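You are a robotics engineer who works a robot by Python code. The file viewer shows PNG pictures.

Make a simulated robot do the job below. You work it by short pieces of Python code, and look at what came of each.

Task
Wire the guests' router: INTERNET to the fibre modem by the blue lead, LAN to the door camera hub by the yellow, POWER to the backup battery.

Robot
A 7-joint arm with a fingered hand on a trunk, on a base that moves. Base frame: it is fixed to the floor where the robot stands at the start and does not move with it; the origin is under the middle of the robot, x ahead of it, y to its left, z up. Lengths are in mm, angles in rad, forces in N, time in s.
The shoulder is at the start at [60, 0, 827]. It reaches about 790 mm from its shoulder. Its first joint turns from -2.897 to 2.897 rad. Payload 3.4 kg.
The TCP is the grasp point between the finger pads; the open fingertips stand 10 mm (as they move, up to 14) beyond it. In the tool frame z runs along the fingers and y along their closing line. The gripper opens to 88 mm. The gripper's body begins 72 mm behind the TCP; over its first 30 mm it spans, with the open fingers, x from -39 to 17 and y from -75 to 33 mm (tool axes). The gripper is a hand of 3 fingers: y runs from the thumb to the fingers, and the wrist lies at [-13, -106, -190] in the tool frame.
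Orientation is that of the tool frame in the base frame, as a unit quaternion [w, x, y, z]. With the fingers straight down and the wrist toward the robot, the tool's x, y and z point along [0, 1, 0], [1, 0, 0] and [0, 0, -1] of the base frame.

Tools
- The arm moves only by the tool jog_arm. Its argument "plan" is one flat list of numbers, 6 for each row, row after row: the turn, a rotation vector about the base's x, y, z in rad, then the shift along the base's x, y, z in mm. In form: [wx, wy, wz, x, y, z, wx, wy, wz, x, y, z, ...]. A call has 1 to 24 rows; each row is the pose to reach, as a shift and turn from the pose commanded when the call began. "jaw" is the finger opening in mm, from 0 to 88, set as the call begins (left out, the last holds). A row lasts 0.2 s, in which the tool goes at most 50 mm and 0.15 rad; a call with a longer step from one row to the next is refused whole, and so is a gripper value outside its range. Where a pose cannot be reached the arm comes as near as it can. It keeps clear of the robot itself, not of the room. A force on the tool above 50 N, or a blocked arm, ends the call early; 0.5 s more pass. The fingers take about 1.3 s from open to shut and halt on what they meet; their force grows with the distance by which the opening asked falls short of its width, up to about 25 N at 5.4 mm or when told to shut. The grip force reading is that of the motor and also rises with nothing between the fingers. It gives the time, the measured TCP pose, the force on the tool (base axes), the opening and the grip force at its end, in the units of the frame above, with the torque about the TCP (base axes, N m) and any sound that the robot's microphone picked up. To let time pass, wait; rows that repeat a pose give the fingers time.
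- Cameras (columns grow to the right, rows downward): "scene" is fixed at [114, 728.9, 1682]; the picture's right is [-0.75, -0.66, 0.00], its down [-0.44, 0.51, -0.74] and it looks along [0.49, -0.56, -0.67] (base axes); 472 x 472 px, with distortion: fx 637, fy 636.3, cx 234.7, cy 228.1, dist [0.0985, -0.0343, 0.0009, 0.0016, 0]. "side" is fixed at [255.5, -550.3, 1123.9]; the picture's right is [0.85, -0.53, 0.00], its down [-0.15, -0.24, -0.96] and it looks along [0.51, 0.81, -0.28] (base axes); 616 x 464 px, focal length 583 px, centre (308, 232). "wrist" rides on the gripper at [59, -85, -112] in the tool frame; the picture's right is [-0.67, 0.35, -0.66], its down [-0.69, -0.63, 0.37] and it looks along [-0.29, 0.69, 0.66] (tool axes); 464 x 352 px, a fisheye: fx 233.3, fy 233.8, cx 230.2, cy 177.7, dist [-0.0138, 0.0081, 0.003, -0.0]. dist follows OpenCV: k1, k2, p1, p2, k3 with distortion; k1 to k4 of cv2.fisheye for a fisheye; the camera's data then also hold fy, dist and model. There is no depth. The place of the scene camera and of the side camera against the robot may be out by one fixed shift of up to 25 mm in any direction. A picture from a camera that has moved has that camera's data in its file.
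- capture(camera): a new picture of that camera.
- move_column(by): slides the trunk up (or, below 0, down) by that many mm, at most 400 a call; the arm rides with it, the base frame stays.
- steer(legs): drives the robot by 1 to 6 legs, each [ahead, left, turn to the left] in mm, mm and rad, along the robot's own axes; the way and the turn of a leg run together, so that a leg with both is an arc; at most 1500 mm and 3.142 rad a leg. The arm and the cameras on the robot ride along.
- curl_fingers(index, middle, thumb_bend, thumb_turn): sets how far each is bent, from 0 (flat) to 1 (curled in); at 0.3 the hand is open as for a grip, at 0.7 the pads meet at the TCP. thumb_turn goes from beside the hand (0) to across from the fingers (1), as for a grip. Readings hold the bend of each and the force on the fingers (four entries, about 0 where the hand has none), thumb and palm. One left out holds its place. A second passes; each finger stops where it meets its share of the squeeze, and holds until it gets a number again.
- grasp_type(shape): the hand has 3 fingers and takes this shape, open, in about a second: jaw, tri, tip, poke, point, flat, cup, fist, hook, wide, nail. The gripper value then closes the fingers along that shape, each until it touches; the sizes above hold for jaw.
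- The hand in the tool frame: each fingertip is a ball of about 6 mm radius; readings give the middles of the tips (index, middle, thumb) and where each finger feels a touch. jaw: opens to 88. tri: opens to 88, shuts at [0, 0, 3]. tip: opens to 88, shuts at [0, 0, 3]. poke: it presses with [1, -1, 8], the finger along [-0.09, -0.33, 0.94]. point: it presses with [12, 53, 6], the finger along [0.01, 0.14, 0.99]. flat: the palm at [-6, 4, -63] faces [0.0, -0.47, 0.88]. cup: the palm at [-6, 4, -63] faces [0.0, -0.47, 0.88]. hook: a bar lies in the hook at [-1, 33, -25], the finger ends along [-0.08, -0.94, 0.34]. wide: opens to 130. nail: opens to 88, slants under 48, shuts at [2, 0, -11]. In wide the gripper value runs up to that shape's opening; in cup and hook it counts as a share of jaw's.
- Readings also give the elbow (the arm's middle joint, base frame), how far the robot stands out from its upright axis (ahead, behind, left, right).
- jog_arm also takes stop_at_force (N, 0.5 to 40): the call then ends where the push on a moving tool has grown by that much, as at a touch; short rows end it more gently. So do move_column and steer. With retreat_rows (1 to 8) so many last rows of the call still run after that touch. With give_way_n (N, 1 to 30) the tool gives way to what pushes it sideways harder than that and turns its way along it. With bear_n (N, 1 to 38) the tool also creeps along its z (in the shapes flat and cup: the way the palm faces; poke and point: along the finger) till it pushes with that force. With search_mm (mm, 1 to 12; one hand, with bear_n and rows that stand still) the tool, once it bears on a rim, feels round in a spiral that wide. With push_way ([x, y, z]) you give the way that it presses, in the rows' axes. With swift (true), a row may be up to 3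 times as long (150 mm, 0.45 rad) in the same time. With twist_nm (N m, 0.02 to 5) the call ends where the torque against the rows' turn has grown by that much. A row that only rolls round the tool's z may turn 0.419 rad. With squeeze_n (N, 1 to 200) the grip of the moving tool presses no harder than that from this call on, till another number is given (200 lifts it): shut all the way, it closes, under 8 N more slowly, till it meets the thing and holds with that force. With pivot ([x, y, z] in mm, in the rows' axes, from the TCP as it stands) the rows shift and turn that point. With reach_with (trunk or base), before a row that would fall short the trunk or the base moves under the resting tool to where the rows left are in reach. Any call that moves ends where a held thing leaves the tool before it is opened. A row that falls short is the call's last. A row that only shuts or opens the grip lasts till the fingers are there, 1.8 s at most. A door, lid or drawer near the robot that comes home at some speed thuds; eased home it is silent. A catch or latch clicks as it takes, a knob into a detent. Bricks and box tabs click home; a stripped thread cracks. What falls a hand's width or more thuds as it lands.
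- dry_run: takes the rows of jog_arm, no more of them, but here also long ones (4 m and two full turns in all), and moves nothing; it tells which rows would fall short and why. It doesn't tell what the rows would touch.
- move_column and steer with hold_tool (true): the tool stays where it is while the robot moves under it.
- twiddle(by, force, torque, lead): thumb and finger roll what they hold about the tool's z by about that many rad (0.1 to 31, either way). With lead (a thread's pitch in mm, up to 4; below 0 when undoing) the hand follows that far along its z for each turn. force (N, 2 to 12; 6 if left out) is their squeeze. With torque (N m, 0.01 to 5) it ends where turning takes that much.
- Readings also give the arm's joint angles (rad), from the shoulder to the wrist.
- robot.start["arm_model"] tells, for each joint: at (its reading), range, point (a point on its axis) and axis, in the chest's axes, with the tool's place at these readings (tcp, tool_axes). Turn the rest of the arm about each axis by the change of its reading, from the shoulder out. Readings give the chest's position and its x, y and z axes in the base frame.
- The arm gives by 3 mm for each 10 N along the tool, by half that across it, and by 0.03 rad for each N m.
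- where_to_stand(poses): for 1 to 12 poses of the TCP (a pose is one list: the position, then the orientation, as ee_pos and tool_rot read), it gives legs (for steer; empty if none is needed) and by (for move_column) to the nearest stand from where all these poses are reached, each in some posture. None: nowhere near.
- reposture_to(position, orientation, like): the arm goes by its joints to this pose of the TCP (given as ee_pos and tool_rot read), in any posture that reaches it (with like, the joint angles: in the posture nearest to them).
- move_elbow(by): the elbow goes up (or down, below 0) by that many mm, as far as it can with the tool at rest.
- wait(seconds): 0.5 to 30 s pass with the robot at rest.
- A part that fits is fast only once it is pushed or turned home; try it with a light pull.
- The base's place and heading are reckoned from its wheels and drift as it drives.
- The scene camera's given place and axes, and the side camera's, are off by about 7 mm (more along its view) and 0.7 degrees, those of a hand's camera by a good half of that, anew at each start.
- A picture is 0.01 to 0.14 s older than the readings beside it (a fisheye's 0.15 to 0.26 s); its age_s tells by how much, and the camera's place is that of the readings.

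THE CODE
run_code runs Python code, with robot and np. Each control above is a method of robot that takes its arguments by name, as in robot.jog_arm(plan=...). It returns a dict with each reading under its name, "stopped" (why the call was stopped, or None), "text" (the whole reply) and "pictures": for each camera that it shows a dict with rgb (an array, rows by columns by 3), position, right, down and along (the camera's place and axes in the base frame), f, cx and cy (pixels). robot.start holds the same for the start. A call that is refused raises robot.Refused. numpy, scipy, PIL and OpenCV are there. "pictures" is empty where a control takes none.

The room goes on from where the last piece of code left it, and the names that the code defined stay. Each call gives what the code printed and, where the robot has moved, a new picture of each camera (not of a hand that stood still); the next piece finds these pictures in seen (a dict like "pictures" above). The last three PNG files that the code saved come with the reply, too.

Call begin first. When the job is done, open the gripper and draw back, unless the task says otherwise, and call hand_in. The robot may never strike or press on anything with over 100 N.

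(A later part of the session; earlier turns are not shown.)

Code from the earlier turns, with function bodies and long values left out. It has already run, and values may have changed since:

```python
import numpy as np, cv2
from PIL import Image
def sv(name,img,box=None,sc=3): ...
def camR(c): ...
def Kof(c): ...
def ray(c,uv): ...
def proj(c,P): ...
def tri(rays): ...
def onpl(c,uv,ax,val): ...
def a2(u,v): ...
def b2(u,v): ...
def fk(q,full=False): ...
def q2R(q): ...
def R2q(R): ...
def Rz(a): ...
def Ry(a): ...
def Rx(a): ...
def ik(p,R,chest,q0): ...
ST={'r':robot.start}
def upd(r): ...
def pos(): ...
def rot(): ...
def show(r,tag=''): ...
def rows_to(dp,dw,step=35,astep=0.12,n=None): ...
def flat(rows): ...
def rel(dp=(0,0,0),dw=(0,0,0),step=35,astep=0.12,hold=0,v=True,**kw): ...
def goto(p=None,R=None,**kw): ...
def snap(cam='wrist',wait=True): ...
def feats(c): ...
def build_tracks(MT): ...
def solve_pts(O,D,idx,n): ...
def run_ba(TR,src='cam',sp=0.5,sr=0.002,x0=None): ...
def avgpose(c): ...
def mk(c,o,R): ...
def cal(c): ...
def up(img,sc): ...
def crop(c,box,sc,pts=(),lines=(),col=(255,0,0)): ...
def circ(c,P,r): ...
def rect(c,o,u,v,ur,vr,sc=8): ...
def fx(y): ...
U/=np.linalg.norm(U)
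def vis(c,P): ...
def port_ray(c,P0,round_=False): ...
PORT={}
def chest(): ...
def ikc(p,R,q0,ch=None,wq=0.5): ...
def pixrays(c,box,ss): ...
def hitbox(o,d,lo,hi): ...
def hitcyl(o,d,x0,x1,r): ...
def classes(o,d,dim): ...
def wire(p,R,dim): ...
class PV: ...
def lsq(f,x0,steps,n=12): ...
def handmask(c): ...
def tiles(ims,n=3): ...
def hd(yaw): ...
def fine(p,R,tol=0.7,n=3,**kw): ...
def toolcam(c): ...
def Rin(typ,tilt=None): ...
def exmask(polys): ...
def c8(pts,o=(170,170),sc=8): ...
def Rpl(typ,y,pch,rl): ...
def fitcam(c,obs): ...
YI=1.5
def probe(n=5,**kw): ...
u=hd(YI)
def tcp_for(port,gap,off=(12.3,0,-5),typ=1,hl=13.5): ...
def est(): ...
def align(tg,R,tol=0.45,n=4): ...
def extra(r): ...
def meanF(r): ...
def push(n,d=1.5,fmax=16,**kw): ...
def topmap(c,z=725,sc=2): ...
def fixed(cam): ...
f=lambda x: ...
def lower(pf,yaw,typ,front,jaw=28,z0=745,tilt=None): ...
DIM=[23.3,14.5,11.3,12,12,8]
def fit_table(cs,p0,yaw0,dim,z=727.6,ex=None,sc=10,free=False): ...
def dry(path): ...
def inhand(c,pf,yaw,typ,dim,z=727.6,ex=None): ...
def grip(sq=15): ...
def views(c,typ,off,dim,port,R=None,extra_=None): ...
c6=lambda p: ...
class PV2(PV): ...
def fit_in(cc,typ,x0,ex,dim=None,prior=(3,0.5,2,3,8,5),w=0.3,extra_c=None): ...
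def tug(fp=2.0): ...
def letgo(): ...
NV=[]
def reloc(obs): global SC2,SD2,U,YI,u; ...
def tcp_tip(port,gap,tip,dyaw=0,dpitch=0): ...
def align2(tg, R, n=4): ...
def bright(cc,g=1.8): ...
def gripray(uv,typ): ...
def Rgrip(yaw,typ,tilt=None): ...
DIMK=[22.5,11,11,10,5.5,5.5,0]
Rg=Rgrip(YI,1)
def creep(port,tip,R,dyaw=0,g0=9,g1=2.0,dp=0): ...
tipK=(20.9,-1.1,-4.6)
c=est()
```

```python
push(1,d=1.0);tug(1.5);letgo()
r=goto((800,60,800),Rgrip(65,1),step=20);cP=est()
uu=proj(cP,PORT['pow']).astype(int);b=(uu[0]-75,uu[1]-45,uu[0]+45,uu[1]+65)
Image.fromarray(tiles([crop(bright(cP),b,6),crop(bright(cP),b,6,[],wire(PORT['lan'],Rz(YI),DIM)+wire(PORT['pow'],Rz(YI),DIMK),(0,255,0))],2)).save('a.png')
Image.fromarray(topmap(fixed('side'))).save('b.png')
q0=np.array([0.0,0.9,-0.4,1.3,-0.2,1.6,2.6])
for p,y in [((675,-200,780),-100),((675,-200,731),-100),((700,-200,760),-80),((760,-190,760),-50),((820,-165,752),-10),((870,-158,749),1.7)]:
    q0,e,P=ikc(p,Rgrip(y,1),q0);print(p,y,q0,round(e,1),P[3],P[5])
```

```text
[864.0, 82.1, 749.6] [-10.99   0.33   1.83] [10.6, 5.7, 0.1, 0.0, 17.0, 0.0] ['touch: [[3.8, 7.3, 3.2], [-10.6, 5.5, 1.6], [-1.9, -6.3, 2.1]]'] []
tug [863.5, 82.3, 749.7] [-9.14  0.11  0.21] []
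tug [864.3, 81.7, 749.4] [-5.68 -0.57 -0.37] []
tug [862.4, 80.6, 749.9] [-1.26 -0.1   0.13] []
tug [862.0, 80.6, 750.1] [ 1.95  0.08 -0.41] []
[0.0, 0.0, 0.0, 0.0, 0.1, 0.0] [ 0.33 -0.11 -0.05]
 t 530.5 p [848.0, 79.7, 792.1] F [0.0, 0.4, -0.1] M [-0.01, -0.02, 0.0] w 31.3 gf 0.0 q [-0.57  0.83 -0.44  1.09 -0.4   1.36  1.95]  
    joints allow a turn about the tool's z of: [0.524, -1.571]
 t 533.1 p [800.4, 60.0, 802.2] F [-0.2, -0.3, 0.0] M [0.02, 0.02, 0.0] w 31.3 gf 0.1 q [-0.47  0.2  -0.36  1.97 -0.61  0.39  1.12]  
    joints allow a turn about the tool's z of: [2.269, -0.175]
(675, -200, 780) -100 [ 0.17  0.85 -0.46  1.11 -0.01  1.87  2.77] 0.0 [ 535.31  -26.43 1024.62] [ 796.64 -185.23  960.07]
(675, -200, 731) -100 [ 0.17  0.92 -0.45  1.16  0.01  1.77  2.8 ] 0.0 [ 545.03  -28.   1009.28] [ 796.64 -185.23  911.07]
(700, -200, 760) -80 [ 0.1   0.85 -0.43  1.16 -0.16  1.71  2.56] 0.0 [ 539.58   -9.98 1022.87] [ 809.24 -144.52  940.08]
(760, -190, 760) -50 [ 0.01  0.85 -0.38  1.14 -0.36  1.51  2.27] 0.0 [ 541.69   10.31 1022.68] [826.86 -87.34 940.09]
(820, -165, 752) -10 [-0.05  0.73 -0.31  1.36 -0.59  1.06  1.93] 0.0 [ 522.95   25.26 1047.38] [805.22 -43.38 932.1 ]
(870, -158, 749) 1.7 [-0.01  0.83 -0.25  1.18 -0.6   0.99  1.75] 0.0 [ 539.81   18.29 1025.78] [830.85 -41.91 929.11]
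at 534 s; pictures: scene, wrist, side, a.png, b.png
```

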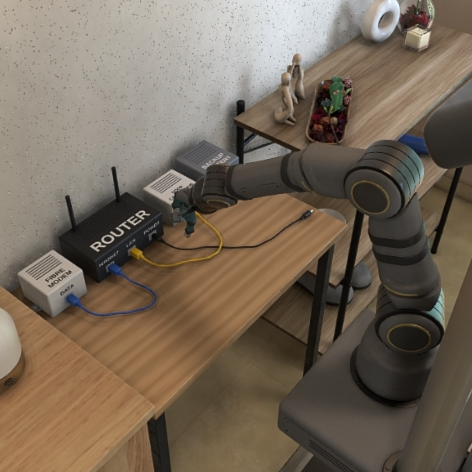

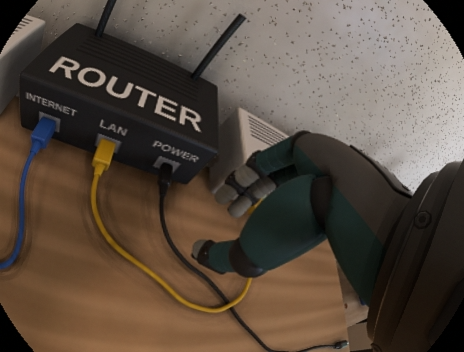

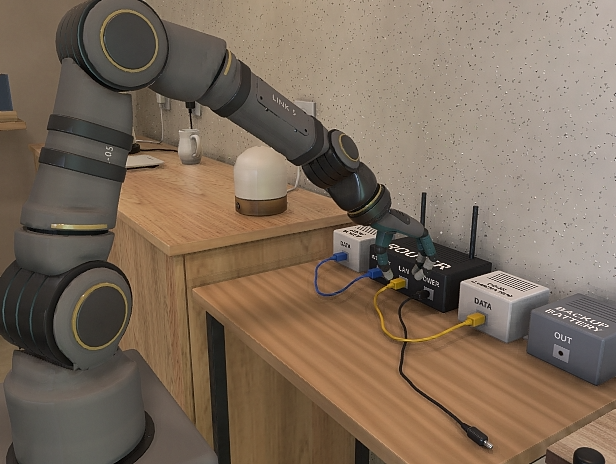

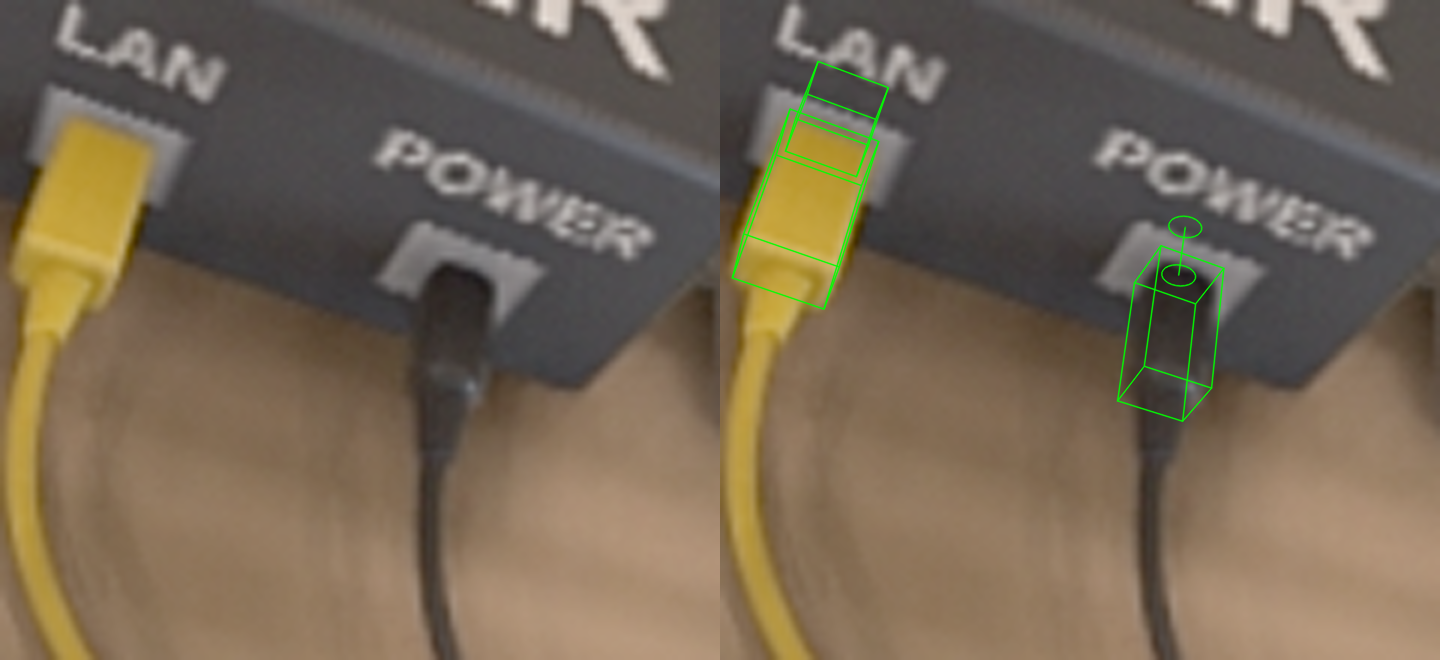

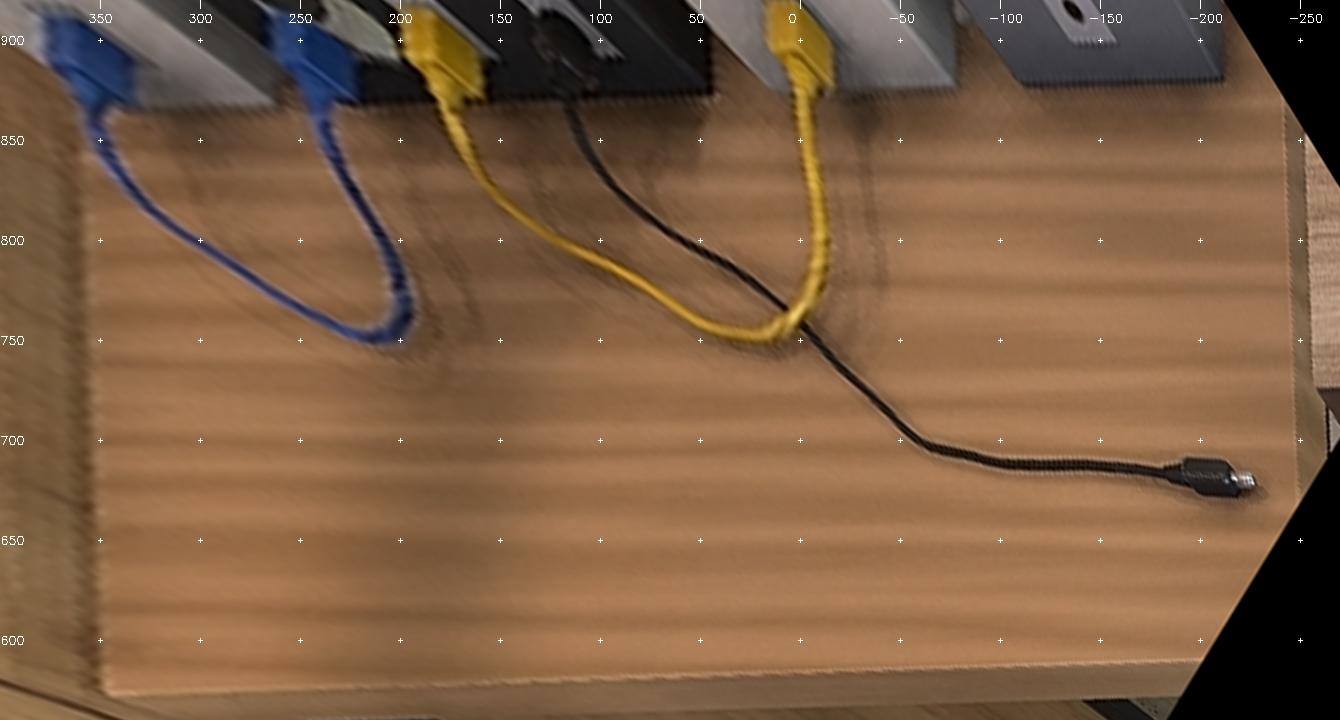

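```python
BV=[]
for p,R in [((810,-175,795),Rgrip(75,1)),((815,-205,790),Rgrip(60,1)),((800,-200,790),Rgrip(40,1)),((815,-170,785),Rgrip(25,1))]:
    r=goto(p,R,step=25,v=False);BV.append(est())
rs=[port_ray(c,PORT['bat']) for c in BV]
for o,d in rs: print((o+d*(PORT['bat'][0]-o[0])/d[0]-PORT['bat'])[1:],d)
rs2=rs+[port_ray(NV[3],PORT['bat']),port_ray(NV[4],PORT['bat'])]
print(tri(rs),tri(rs2),PORT['bat'])
Image.fromarray(tiles([rect(bright(c),PORT['bat'],U,(0,0,-1),(-16,16),(-14,14),10) for c in BV],4)).save('b.png')
dry([((760,-190,790),Rgrip(-30,1)),((690,-190,780),Rgrip(-95,1)),((680,-203,731),Rgrip(-97,1))])
r=goto((760,-190,790),Rgrip(-30,1),step=25);r=goto((690,-190,780),Rgrip(-95,1),step=25,jaw=24);print(r['elbow'])
cK=est()
im=rect(bright(cK),(680,-205,727),(0,-1,0),(-1,0,0),(-30,30),(-30,30),10).copy();cv2.drawMarker(im,(300,300),(255,0,0),cv2.MARKER_CROSS,14,1);Image.fromarray(im).save('a.png')
```

```text
[-0.65  0.78] [ 0.65 -0.21 -0.73]
[ 0.15 -0.65] [ 0.61 -0.17 -0.78]
[-0.46  1.07] [ 0.54 -0.26 -0.8 ]
[-1.   -1.45] [ 0.36 -0.46 -0.81]
(array([ 880.76, -158.27,  745.65]), [0.6, 0.7, 0.7, 0.5]) (array([ 881.29, -158.47,  744.79]), [0.7, 0.6, 0.7, 0.5, 0.9, 1.1]) [ 881.58 -158.3   744.41]
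every row is in reach
fingertips at the last pose, as now bent (base frame): [[658.0, -206.0, 732.0], [660.0, -192.0, 730.0], [701.0, -207.0, 729.0]]
 t 544.4 p [759.6, -190.0, 790.6] F [0.4, 0.3, -0.5] M [0.01, -0.02, -0.02] w 31.3 gf 0.1 q [-0.46  0.91 -1.11  1.4   0.08  1.21  1.71]  
    joints allow a turn about the tool's z of: [1.047, -1.571]
 t 546.8 p [688.6, -190.7, 780.6] F [0.0, -0.4, 0.5] M [0.0, -0.01, 0.01] w 23.3 gf 0.1 q [-0.14  1.1  -1.11  1.07  0.39  1.93  2.44]  
    joints allow a turn about the tool's z of: [0.349, -2.618]
[565.6, 30.4, 981.3]
at 547 s; pictures: scene, wrist, side, b.png, a.png
```

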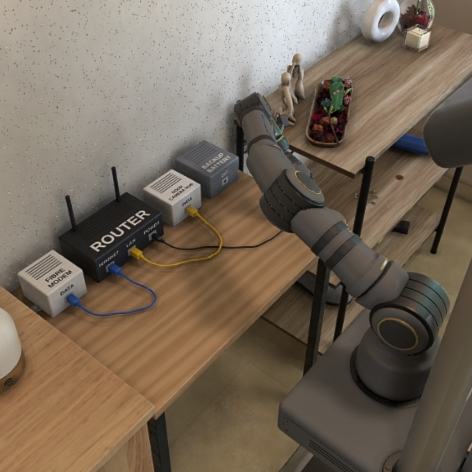

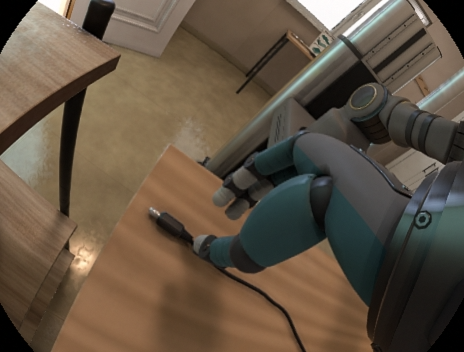

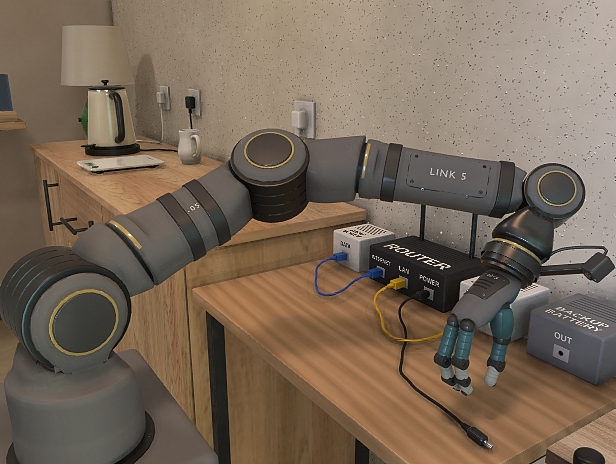

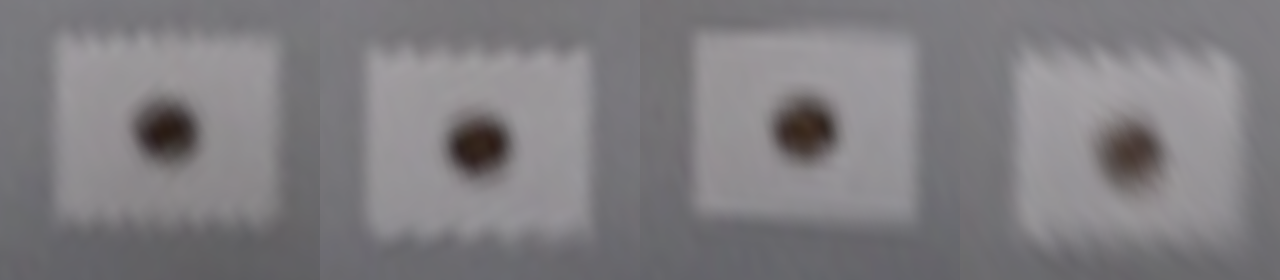

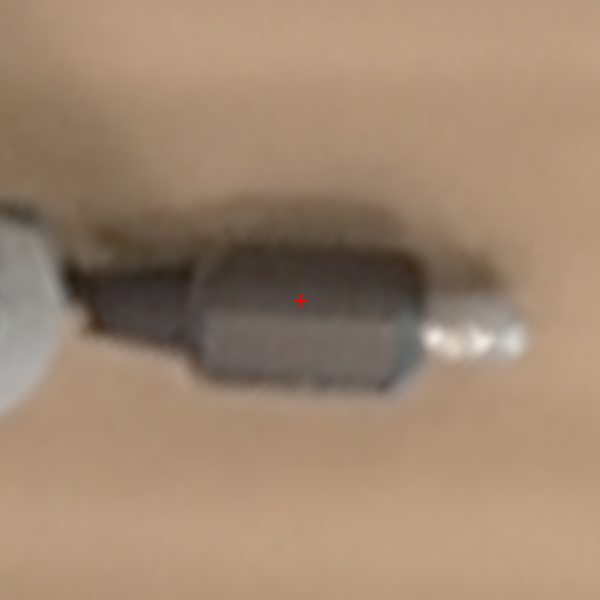

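```python
PORT['bat']=np.array([881.3,-158.5,744.75])
pf=np.array([677.7,-217,727.2]);yaw=-93
c=lower(pf,yaw,1,11.6,jaw=22)
if meanF(ST['r'])[2]<0.8: rel((0,0,-2),step=0.7,stop_at_force=1.5);c=est();print(c['p'],meanF(ST['r']),ST['r']['finger forces'])
G=c['R']@Rin(1);print('plug in grip frame',G.T@(pf-c['p']),ST['r']['fingertips'])
Image.fromarray(crop(bright(c,1.4),(170,180,260,260),9,[],wire(pf,Rz(yaw),DIMK),(0,255,0))).save('a.png')
```

```text
above [ 678.41 -204.96  745.04] [ 678.31 -205.42  745.  ]
 t 553.8 p [679.7, -204.2, 731.4] F [-0.4, 0.9, 0.5] M [-0.01, -0.02, 0.0] w 22.0 gf 0.1 q [-0.14  1.15 -1.08  1.17  0.4   1.78  2.42]  
    joints allow a turn about the tool's z of: [0.698, -2.443]
[0.0, 0.1, 0.0, 0.0, 0.0, 0.0]
[ 680.03 -204.12  731.49] [ 0.04 -0.14  0.18]
 t 555.6 p [680.3, -204.6, 731.7] F [0.6, 0.1, 1.2] M [-0.01, -0.04, -0.01] w 21.9 gf 0.0 q [-0.14  1.15 -1.07  1.17  0.4   1.78  2.42] STOP stopped in row 3: the force on the tool changed by as much as was asked; the commanded pose now lies on the row's line, as far along as the tool got
    touch: [-, -, [-4.7, -18.4, 10.5]] | joints allow a turn about the tool's z of: [0.698, -2.443] | stopped in row 3: the force on the tool changed by as much as was asked; the commanded pose now lies on the row's line, as far along as the tool got
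[ 680.09 -203.66  731.4 ] [-0.09 -0.75  1.36] [0.0, 0.0, 0.0, 0.0, 1.3, 0.1]
plug in grip frame [13.42 -1.75 -4.26] [[4.5, 17.4, 3.1], [-8.9, 17.2, 3.6], [0.1, -18.5, 2.0]]
at 556 s; pictures: scene, wrist, side, a.png
```

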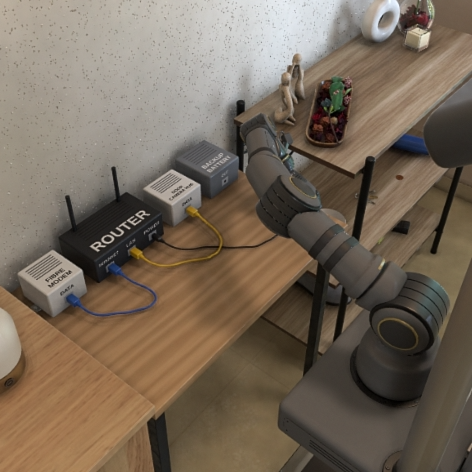

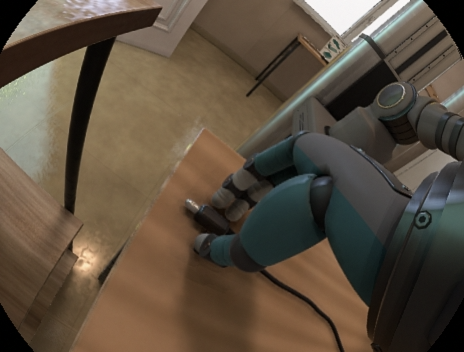

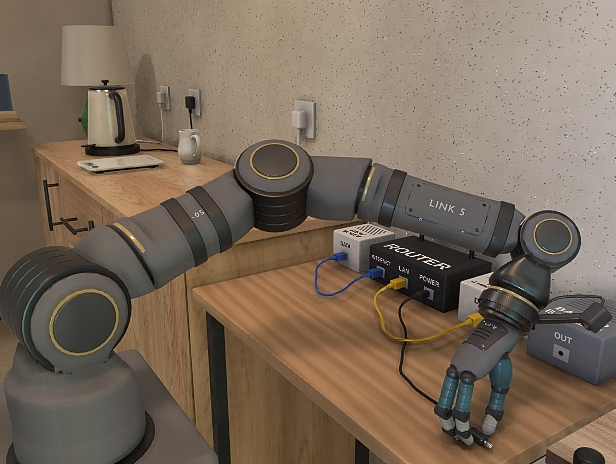

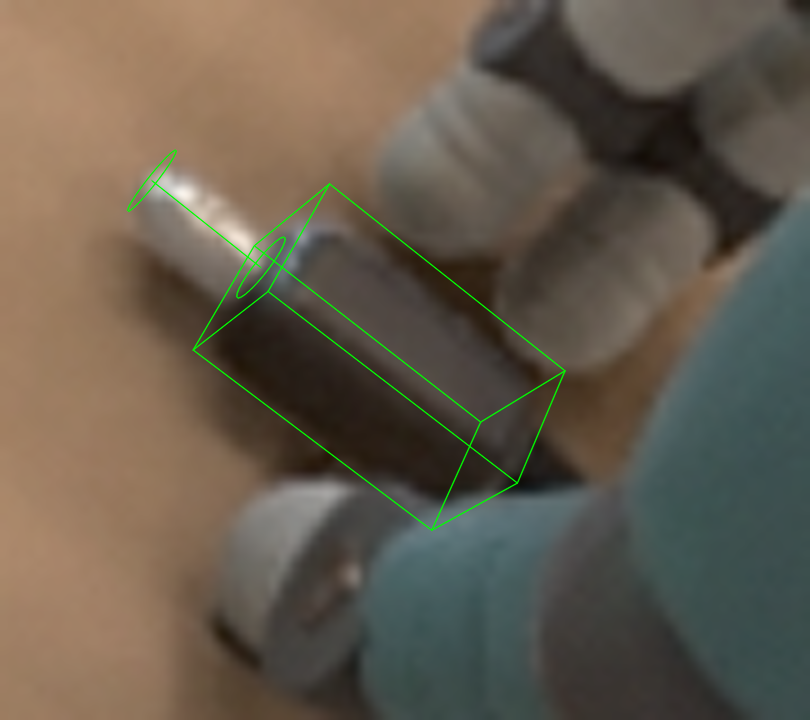

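```python
rel(1.8*hd(yaw)-0.6*hd(yaw+90)+[0,0,1.0],v=False)
rel((0,0,-1.4),step=0.7,stop_at_force=1.2,v=False)
r=rel(hold=3,jaw=15,squeeze_n=14,v=False)
r=rel(hold=7,jaw=0,squeeze_n=14);print(r['finger forces'],r['fingertips'])
c1=est();print(c1['p'])
r=rel((0,2,14),step=4,v=False)
r=goto((730,-195,750),Rgrip(-70,1),step=10,astep=0.05);print(r['finger forces'],r['elbow'])
c2=est()
r=goto((790,-180,750),Rgrip(-35,1),step=10,astep=0.05);print(r['finger forces'],r['elbow'])
c3=est()
mark=[Rin(1)@np.array((20.9,-1.1,-4.6))]
Image.fromarray(tiles([crop(bright(toolcam(cc),1.4),(175,190,235,240),9,mark,[],(0,255,0)) for cc in (c1,c2,c3)],3)).save('b.png')
```

```text
t 561.6 p [678.2, -205.1, 730.5] F [0.0, -0.4, 0.7] M [-0.01, 0.02, -0.02] w 5.3 gf 14.2 q [-0.14  1.15 -1.07  1.17  0.4   1.78  2.41]  
    mean force: [-0.05, 0.13, 0.53] | touch: [[5.0, 5.7, 2.8], [-10.1, 5.1, 2.8], [-0.8, -7.4, 2.8]] | joints allow a turn about the tool's z of: [0.698, -2.443]
[8.8, 4.6, 0.0, 0.0, 13.4, 0.0] [[4.2, 9.5, 3.4], [-9.7, 8.9, 2.4], [-0.8, -10.3, 3.3]]
[ 678.28 -205.46  730.66]
 t 566.3 p [731.8, -196.7, 750.7] F [-0.2, 0.2, -0.6] M [-0.01, 0.01, 0.01] w 4.8 gf 14.1 q [-0.19  1.14 -1.05  1.05  0.28  1.7   2.2 ]  
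    touch: [[4.2, 5.7, 3.4], [-10.0, 5.0, 3.5], [-1.7, -6.8, 2.6]] | joints allow a turn about the tool's z of: [0.698, -2.269]
[8.3, 5.0, 0.0, 0.1, 13.3, 0.1] [569.1, 41.8, 970.6]
 t 569.7 p [787.7, -178.9, 748.6] F [0.3, -0.3, -1.0] M [-0.02, -0.03, -0.05] w 4.8 gf 13.8 q [-0.36  1.06 -1.01  1.19  0.13  1.31  1.84]  
    touch: [[4.8, 5.2, 3.3], [-10.1, 4.9, 3.7], [-1.3, -6.6, 2.5]] | joints allow a turn about the tool's z of: [0.698, -1.745]
[8.6, 4.5, 0.0, 0.0, 13.1, 0.0] [553.9, 83.1, 986.6]
at 570 s; pictures: scene, wrist, side, b.png
```

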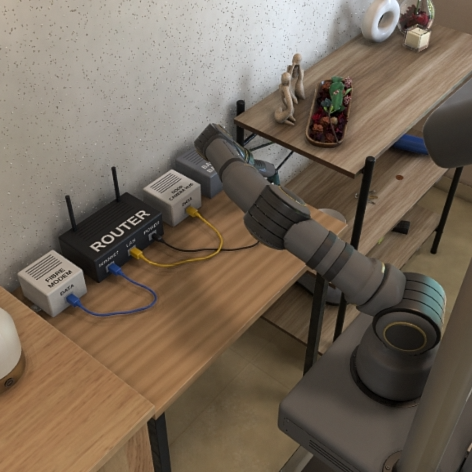

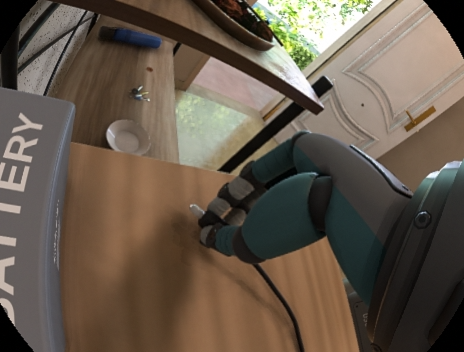

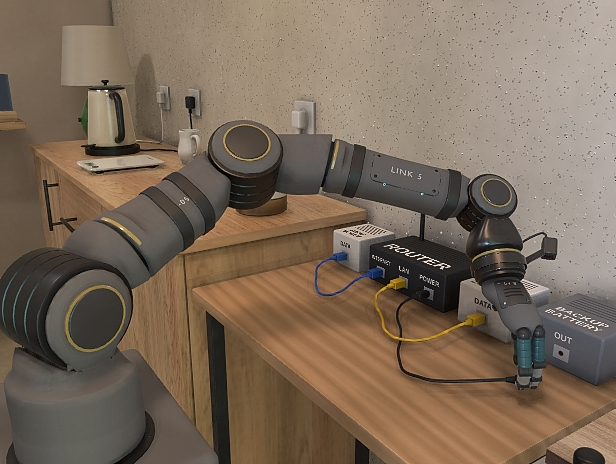

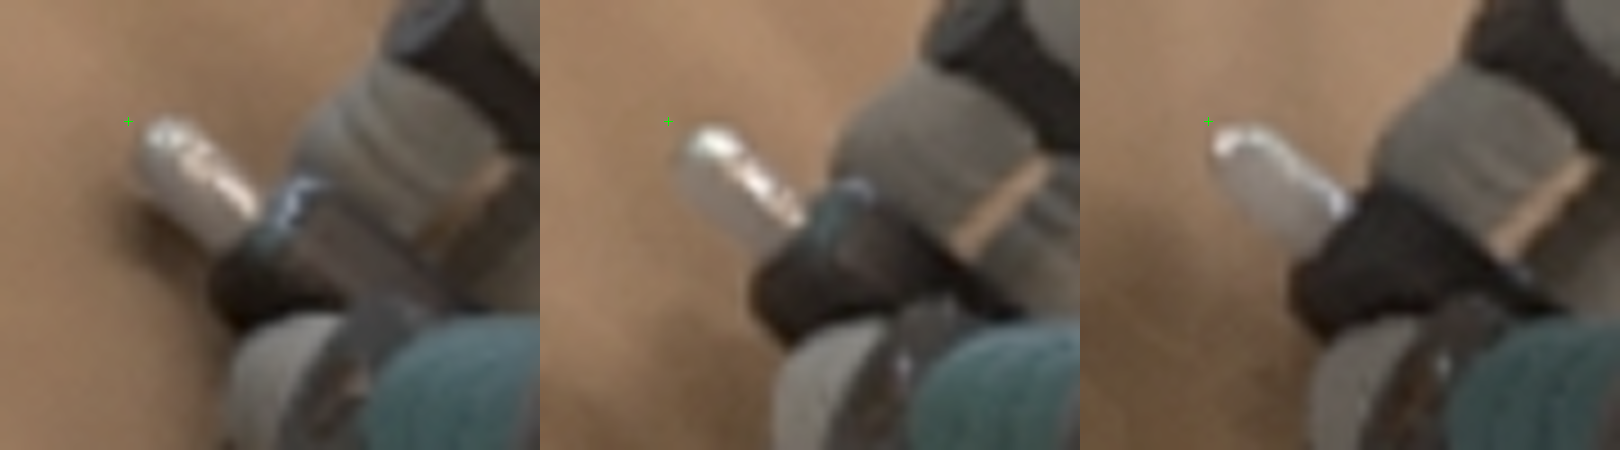

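```python
Rg=Rgrip(YI+2,1)
r=goto(tcp_tip('bat',18,(19,0,-4.0),2),Rg,step=8,astep=0.05,stop_at_force=5);print(r['elbow'])
ims=[]
for i in range(3):
    c=est();print(c['p'],ST['r']['fingertips'],ST['r']['finger forces'],[l for l in extra(ST['r']) if 'touch' in l])
    ims.append(crop(bright(toolcam(c),1.6),(175,190,235,240),9,mark,[],(0,255,0)))
Image.fromarray(tiles(ims,3)).save('b.png');views(c,1,(10,0,-4),DIMK,'bat')
```

```text
t 573.6 p [845.8, -159.2, 750.8] F [0.3, 0.8, -0.6] M [0.01, -0.02, -0.02] w 4.8 gf 14.2 q [-0.42  0.91 -0.92  1.38  0.02  0.8   1.4 ]  
    touch: [[4.6, 5.0, 3.3], [-10.4, 5.1, 3.3], [-1.3, -7.2, 2.7]] | joints allow a turn about the tool's z of: [0.698, -2.793]
[533.6, 90.8, 1015.8]
[ 844.93 -158.83  750.64] [[4.2, 9.5, 3.4], [-10.2, 9.1, 3.4], [-1.5, -11.2, 3.5]] [8.7, 4.4, 0.0, 0.0, 13.1, 0.0] ['touch: [[4.6, 5.5, 2.7], [-10.2, 5.5, 3.5], [-0.4, -7.3, 2.8]]']
[ 844.87 -158.88  750.65] [[4.2, 9.5, 3.4], [-10.2, 9.1, 3.4], [-1.5, -11.2, 3.5]] [8.7, 4.4, 0.1, 0.1, 13.1, 0.0] ['touch: [[4.8, 4.1, 3.7], [-10.1, 4.3, 3.0], [-1.1, -7.2, 2.3]]']
[ 844.87 -158.88  750.65] [[4.2, 9.5, 3.4], [-10.2, 9.1, 3.4], [-1.5, -11.2, 3.5]] [8.6, 4.5, 0.0, 0.1, 13.1, 0.0] ['touch: [[4.7, 5.5, 2.3], [-10.6, 4.8, 2.9], [-1.6, -6.7, 3.6]]']
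at 575 s; pictures: scene, wrist, side, b.png, a.png
```

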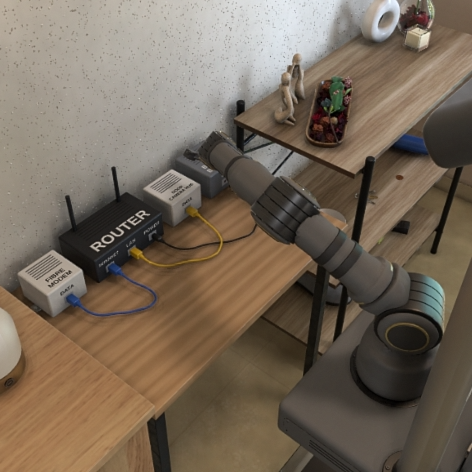

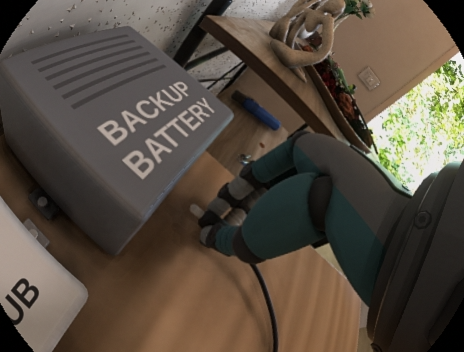

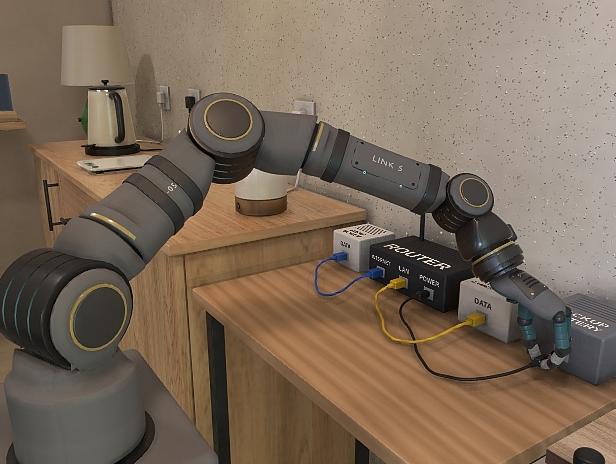

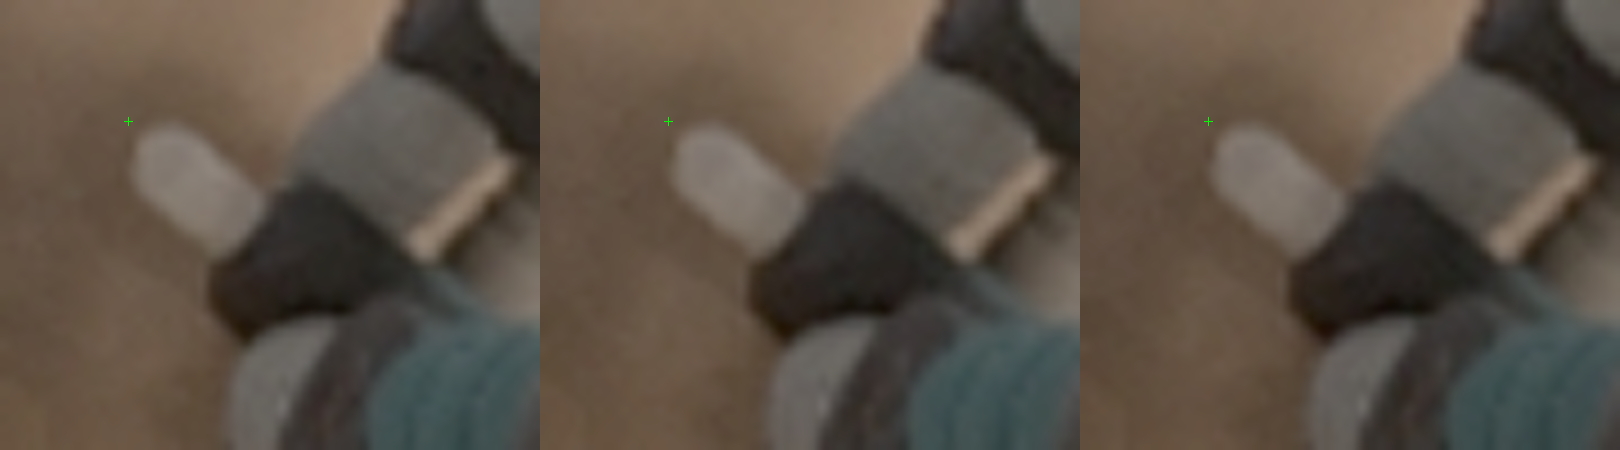

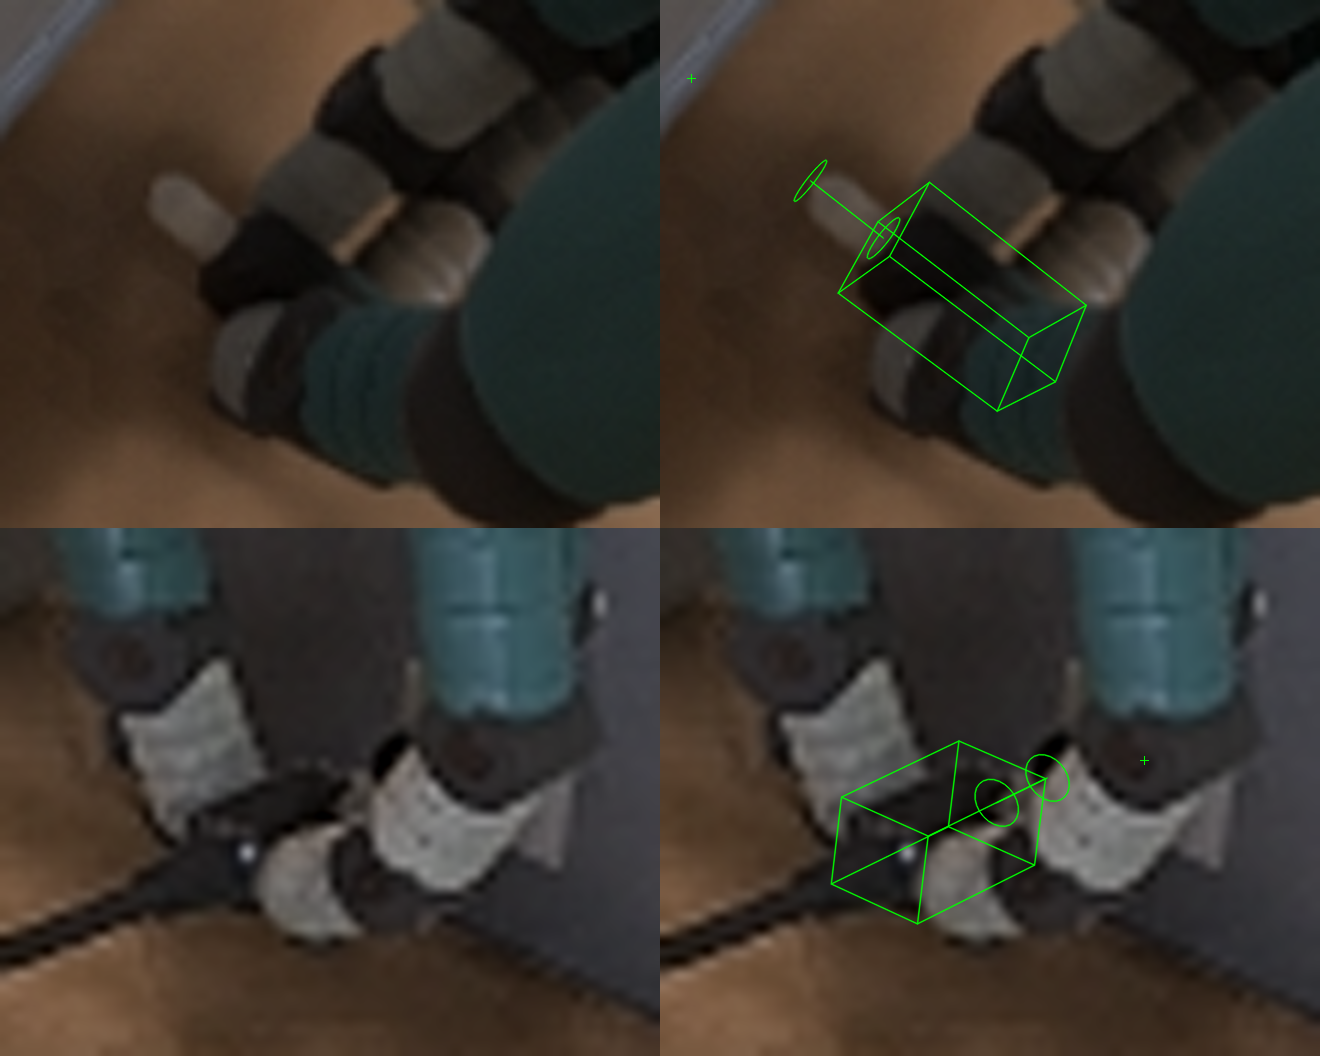

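```python
print(np.array(gripray((175+146/9-.45,190+140/9-.45),1)));print(np.array(gripray((175+244/9-.45,190+230/9-.45),1)))
print('finger centre',Rin(1).T@np.array([0,-1.05,3.5]))
```

```text
[[19.27  0.08 -3.5 ]
 [19.08 -0.68 -4.5 ]
 [18.89 -1.43 -5.5 ]
 [18.7  -2.19 -6.5 ]]
[[ 9.9   1.   -3.5 ]
 [ 9.62  0.25 -4.5 ]
 [ 9.35 -0.5  -5.5 ]
 [ 9.08 -1.25 -6.5 ]]
finger centre [ 0.43  0.84 -3.53]
at 575 s; pictures: none, as the robot has not moved
```

```python
tipK=(19.2,-0.35,-4.1)
c=creep('bat',tipK,Rg,dyaw=2)
push(8,d=1.2,fmax=3.5)
c=est();print(c['p'],ST['r']['fingertips']);views(c,1,(9.7,0.6,-4.1),DIMK,'bat',Rz(-4))
```

```text
gap 9.3 [-0.03  0.52] [-0.03  0.52] [[4.2, 9.5, 3.4], [-10.2, 9.1, 3.4], [-1.5, -11.2, 3.5]]
  gap 7.9 [0.36 1.95] [0.18 1.03] [[4.2, 9.5, 3.4], [-10.2, 9.1, 3.4], [-1.5, -11.2, 3.5]]
  gap 7.6 [-0.62  0.4 ] [-0.16  0.41] [[4.2, 9.5, 3.4], [-9.7, 8.5, 3.9], [-1.5, -11.2, 3.5]]
  gap 5.4 [-0.26  0.77] [-0.15  0.67] [[4.2, 9.5, 3.4], [-9.7, 8.5, 3.9], [-1.5, -11.2, 3.5]]
  gap 4.5 [-0.34 -1.15] [-0.32 -0.34] [[4.2, 9.5, 3.4], [-9.7, 8.5, 3.9], [-1.5, -11.2, 3.5]]
  gap 3.8 [0.53 0.65] [0.13 0.09] [[4.2, 9.5, 3.4], [-10.2, 9.7, 2.8], [-1.5, -11.2, 3.5]]
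  gap 2.3 [1.93 0.23] [ 0.72 -0.06] [[4.2, 9.5, 3.4], [-10.2, 9.7, 2.8], [-1.5, -11.2, 3.5]]
touch at [ 862.12 -159.4   748.85]
[861.4, -159.1, 747.4] [ 0.28  0.14 -0.08] [8.6, 4.4, 0.0, 0.0, 13.1, 0.0] ['touch: [[5.1, 4.8, 2.5], [-10.2, 4.7, 2.6], [-0.7, -6.3, 2.7]]'] []
[861.9, -160.0, 749.1] [-0.76  0.47  0.17] [8.3, 4.6, 0.1, 0.0, 13.7, 0.1] ['touch: [[4.7, 5.2, 2.0], [-9.7, 4.8, 2.7], [-0.7, -7.1, 2.8]]'] []
[862.6, -158.9, 749.1] [-2.09  0.05  0.24] [8.8, 4.5, 0.1, 0.1, 13.4, 0.0] ['touch: [[3.8, 4.6, 3.1], [-9.7, 4.5, 3.3], [-0.8, -6.9, 2.8]]'] []
[864.7, -159.1, 749.6] [-2.39 -0.21 -0.19] [9.0, 4.7, 0.0, 0.0, 13.3, 0.0] ['touch: [[3.8, 5.2, 2.7], [-9.8, 4.6, 3.2], [-0.8, -6.6, 3.3]]'] []
[865.0, -159.0, 749.5] [-4.06 -0.79  0.27] [9.0, 5.1, 0.0, 0.1, 13.5, 0.0] ['touch: [[4.4, 5.0, 3.4], [-10.7, 4.8, 2.5], [-1.4, -6.8, 3.3]]'] []
[ 864.82 -159.32  749.28] [[4.2, 9.5, 3.4], [-10.3, 8.5, 4.3], [-1.6, -10.9, 3.3]]
at 588 s; pictures: scene, wrist, side, a.png
```

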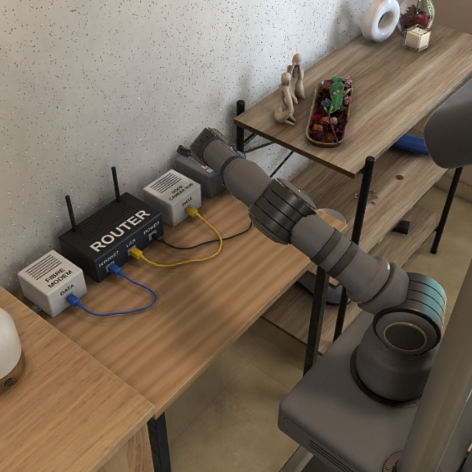

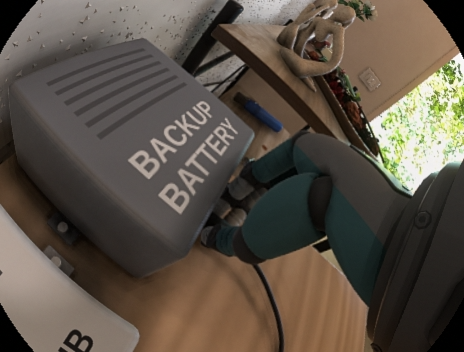

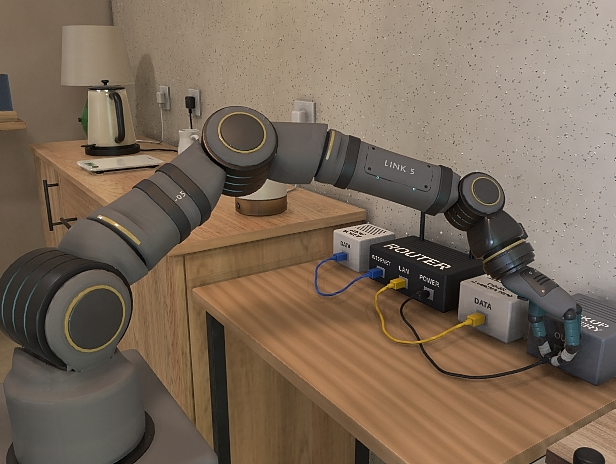

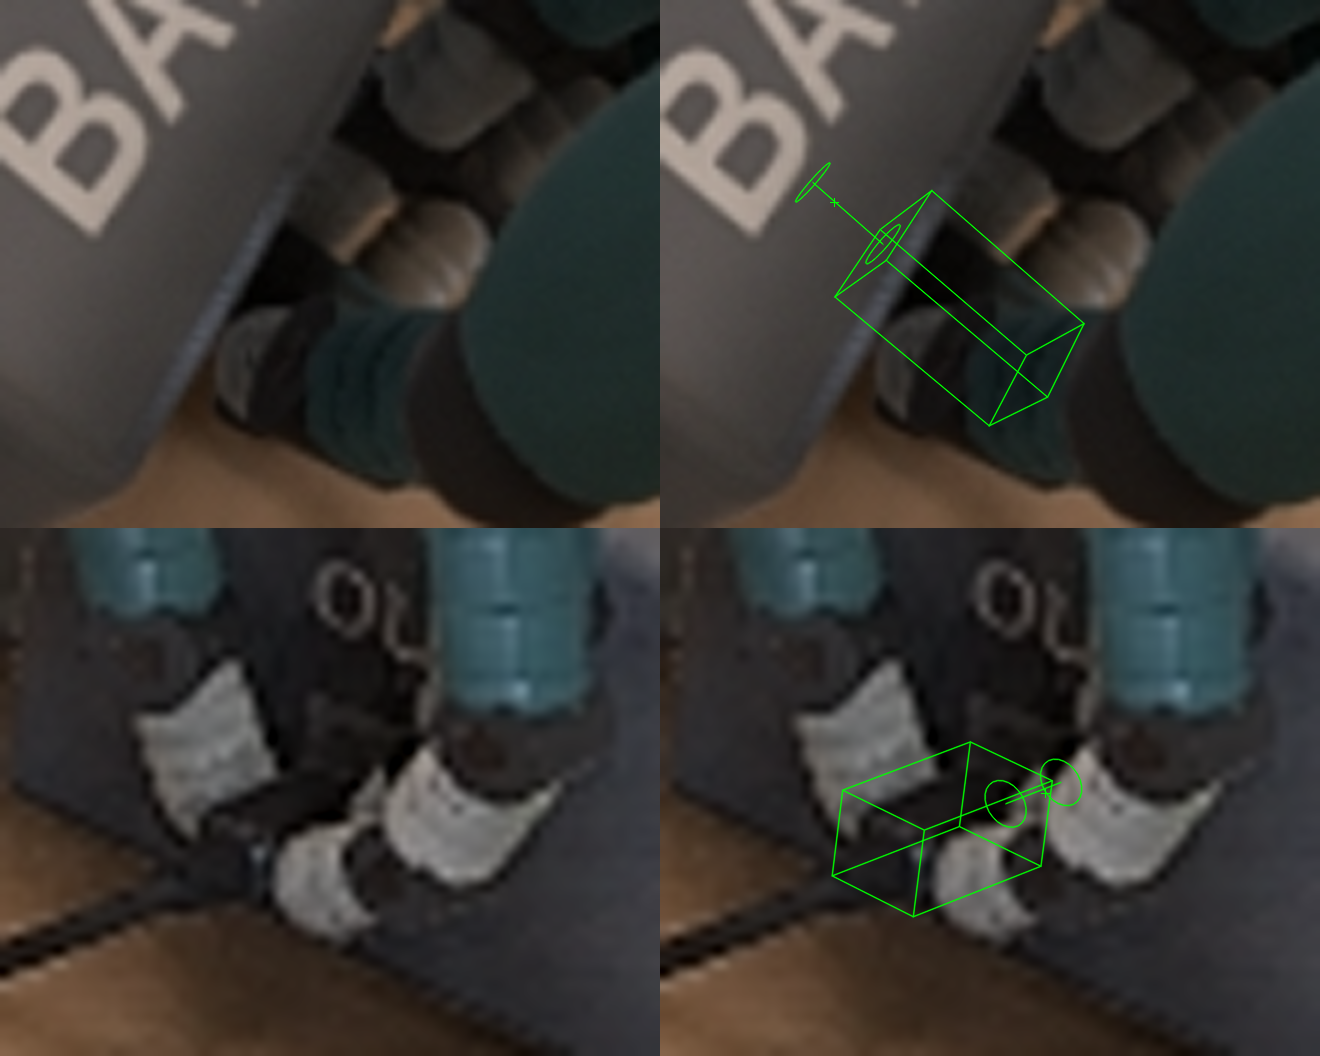

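```python
push(3,d=1.2,fmax=7)
r=rel((0,-0.3,0),hold=2,squeeze_n=18,v=False)
push(9,d=1.3,fmax=21)
c=est();print(c['p'],ST['r']['fingertips']);views(c,1,(9.7,0.6,-4.1),DIMK,'bat',Rz(-4))
```

```text
[866.4, -160.9, 748.1] [-4.94 -0.02 -0.12] [8.4, 5.5, 0.1, 0.1, 13.9, 0.0] ['touch: [[3.9, 4.1, 3.1], [-9.9, 4.9, 2.6], [-2.0, -7.3, 3.7]]'] []
[866.5, -160.6, 749.6] [-5.79  0.23  0.15] [7.9, 6.0, 0.0, 0.1, 14.8, 0.0] ['touch: [[4.2, 4.6, 3.2], [-10.3, 4.5, 3.1], [-1.6, -7.1, 2.2]]'] []
[867.9, -160.5, 750.7] [-7.28  0.32  0.14] [7.7, 5.8, 0.0, 0.0, 14.4, 0.0] ['touch: [[4.1, 4.5, 2.8], [-9.7, 4.6, 2.7], [-1.8, -6.6, 3.3]]'] []
[867.7, -160.8, 748.9] [-10.05   0.26  -0.95] [10.1, 6.8, 0.0, 0.0, 18.3, 0.1] ['touch: [[5.7, 5.0, 3.0], [-8.5, 4.4, 4.0], [-0.8, -7.3, 3.1]]'] []
[869.0, -160.5, 749.6] [-12.22   1.74   0.37] [9.7, 6.2, 0.0, 0.0, 18.8, 0.0] ['touch: [[4.0, 4.8, 2.5], [-8.6, 5.2, 4.1], [-0.2, -6.9, 3.1]]'] []
[870.5, -160.7, 750.0] [-13.33   1.4   -0.05] [10.0, 6.3, 0.1, 0.0, 18.7, 0.1] ['touch: [[4.1, 5.4, 2.8], [-9.4, 5.2, 3.1], [-1.4, -6.6, 2.7]]'] []
[872.8, -159.9, 749.3] [-11.97   1.85   0.36] [13.3, 5.9, 0.0, 0.0, 18.8, 0.1] ['touch: [[3.5, 5.1, 3.2], [-8.7, 3.8, 2.8], [0.1, -6.5, 2.0]]'] ['heard: snap']
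[ 872.77 -159.94  749.09] [[3.3, 8.2, 2.4], [-9.0, 8.1, 3.3], [-0.3, -11.1, 1.5]]
at 598 s; pictures: scene, wrist, side, a.png
```

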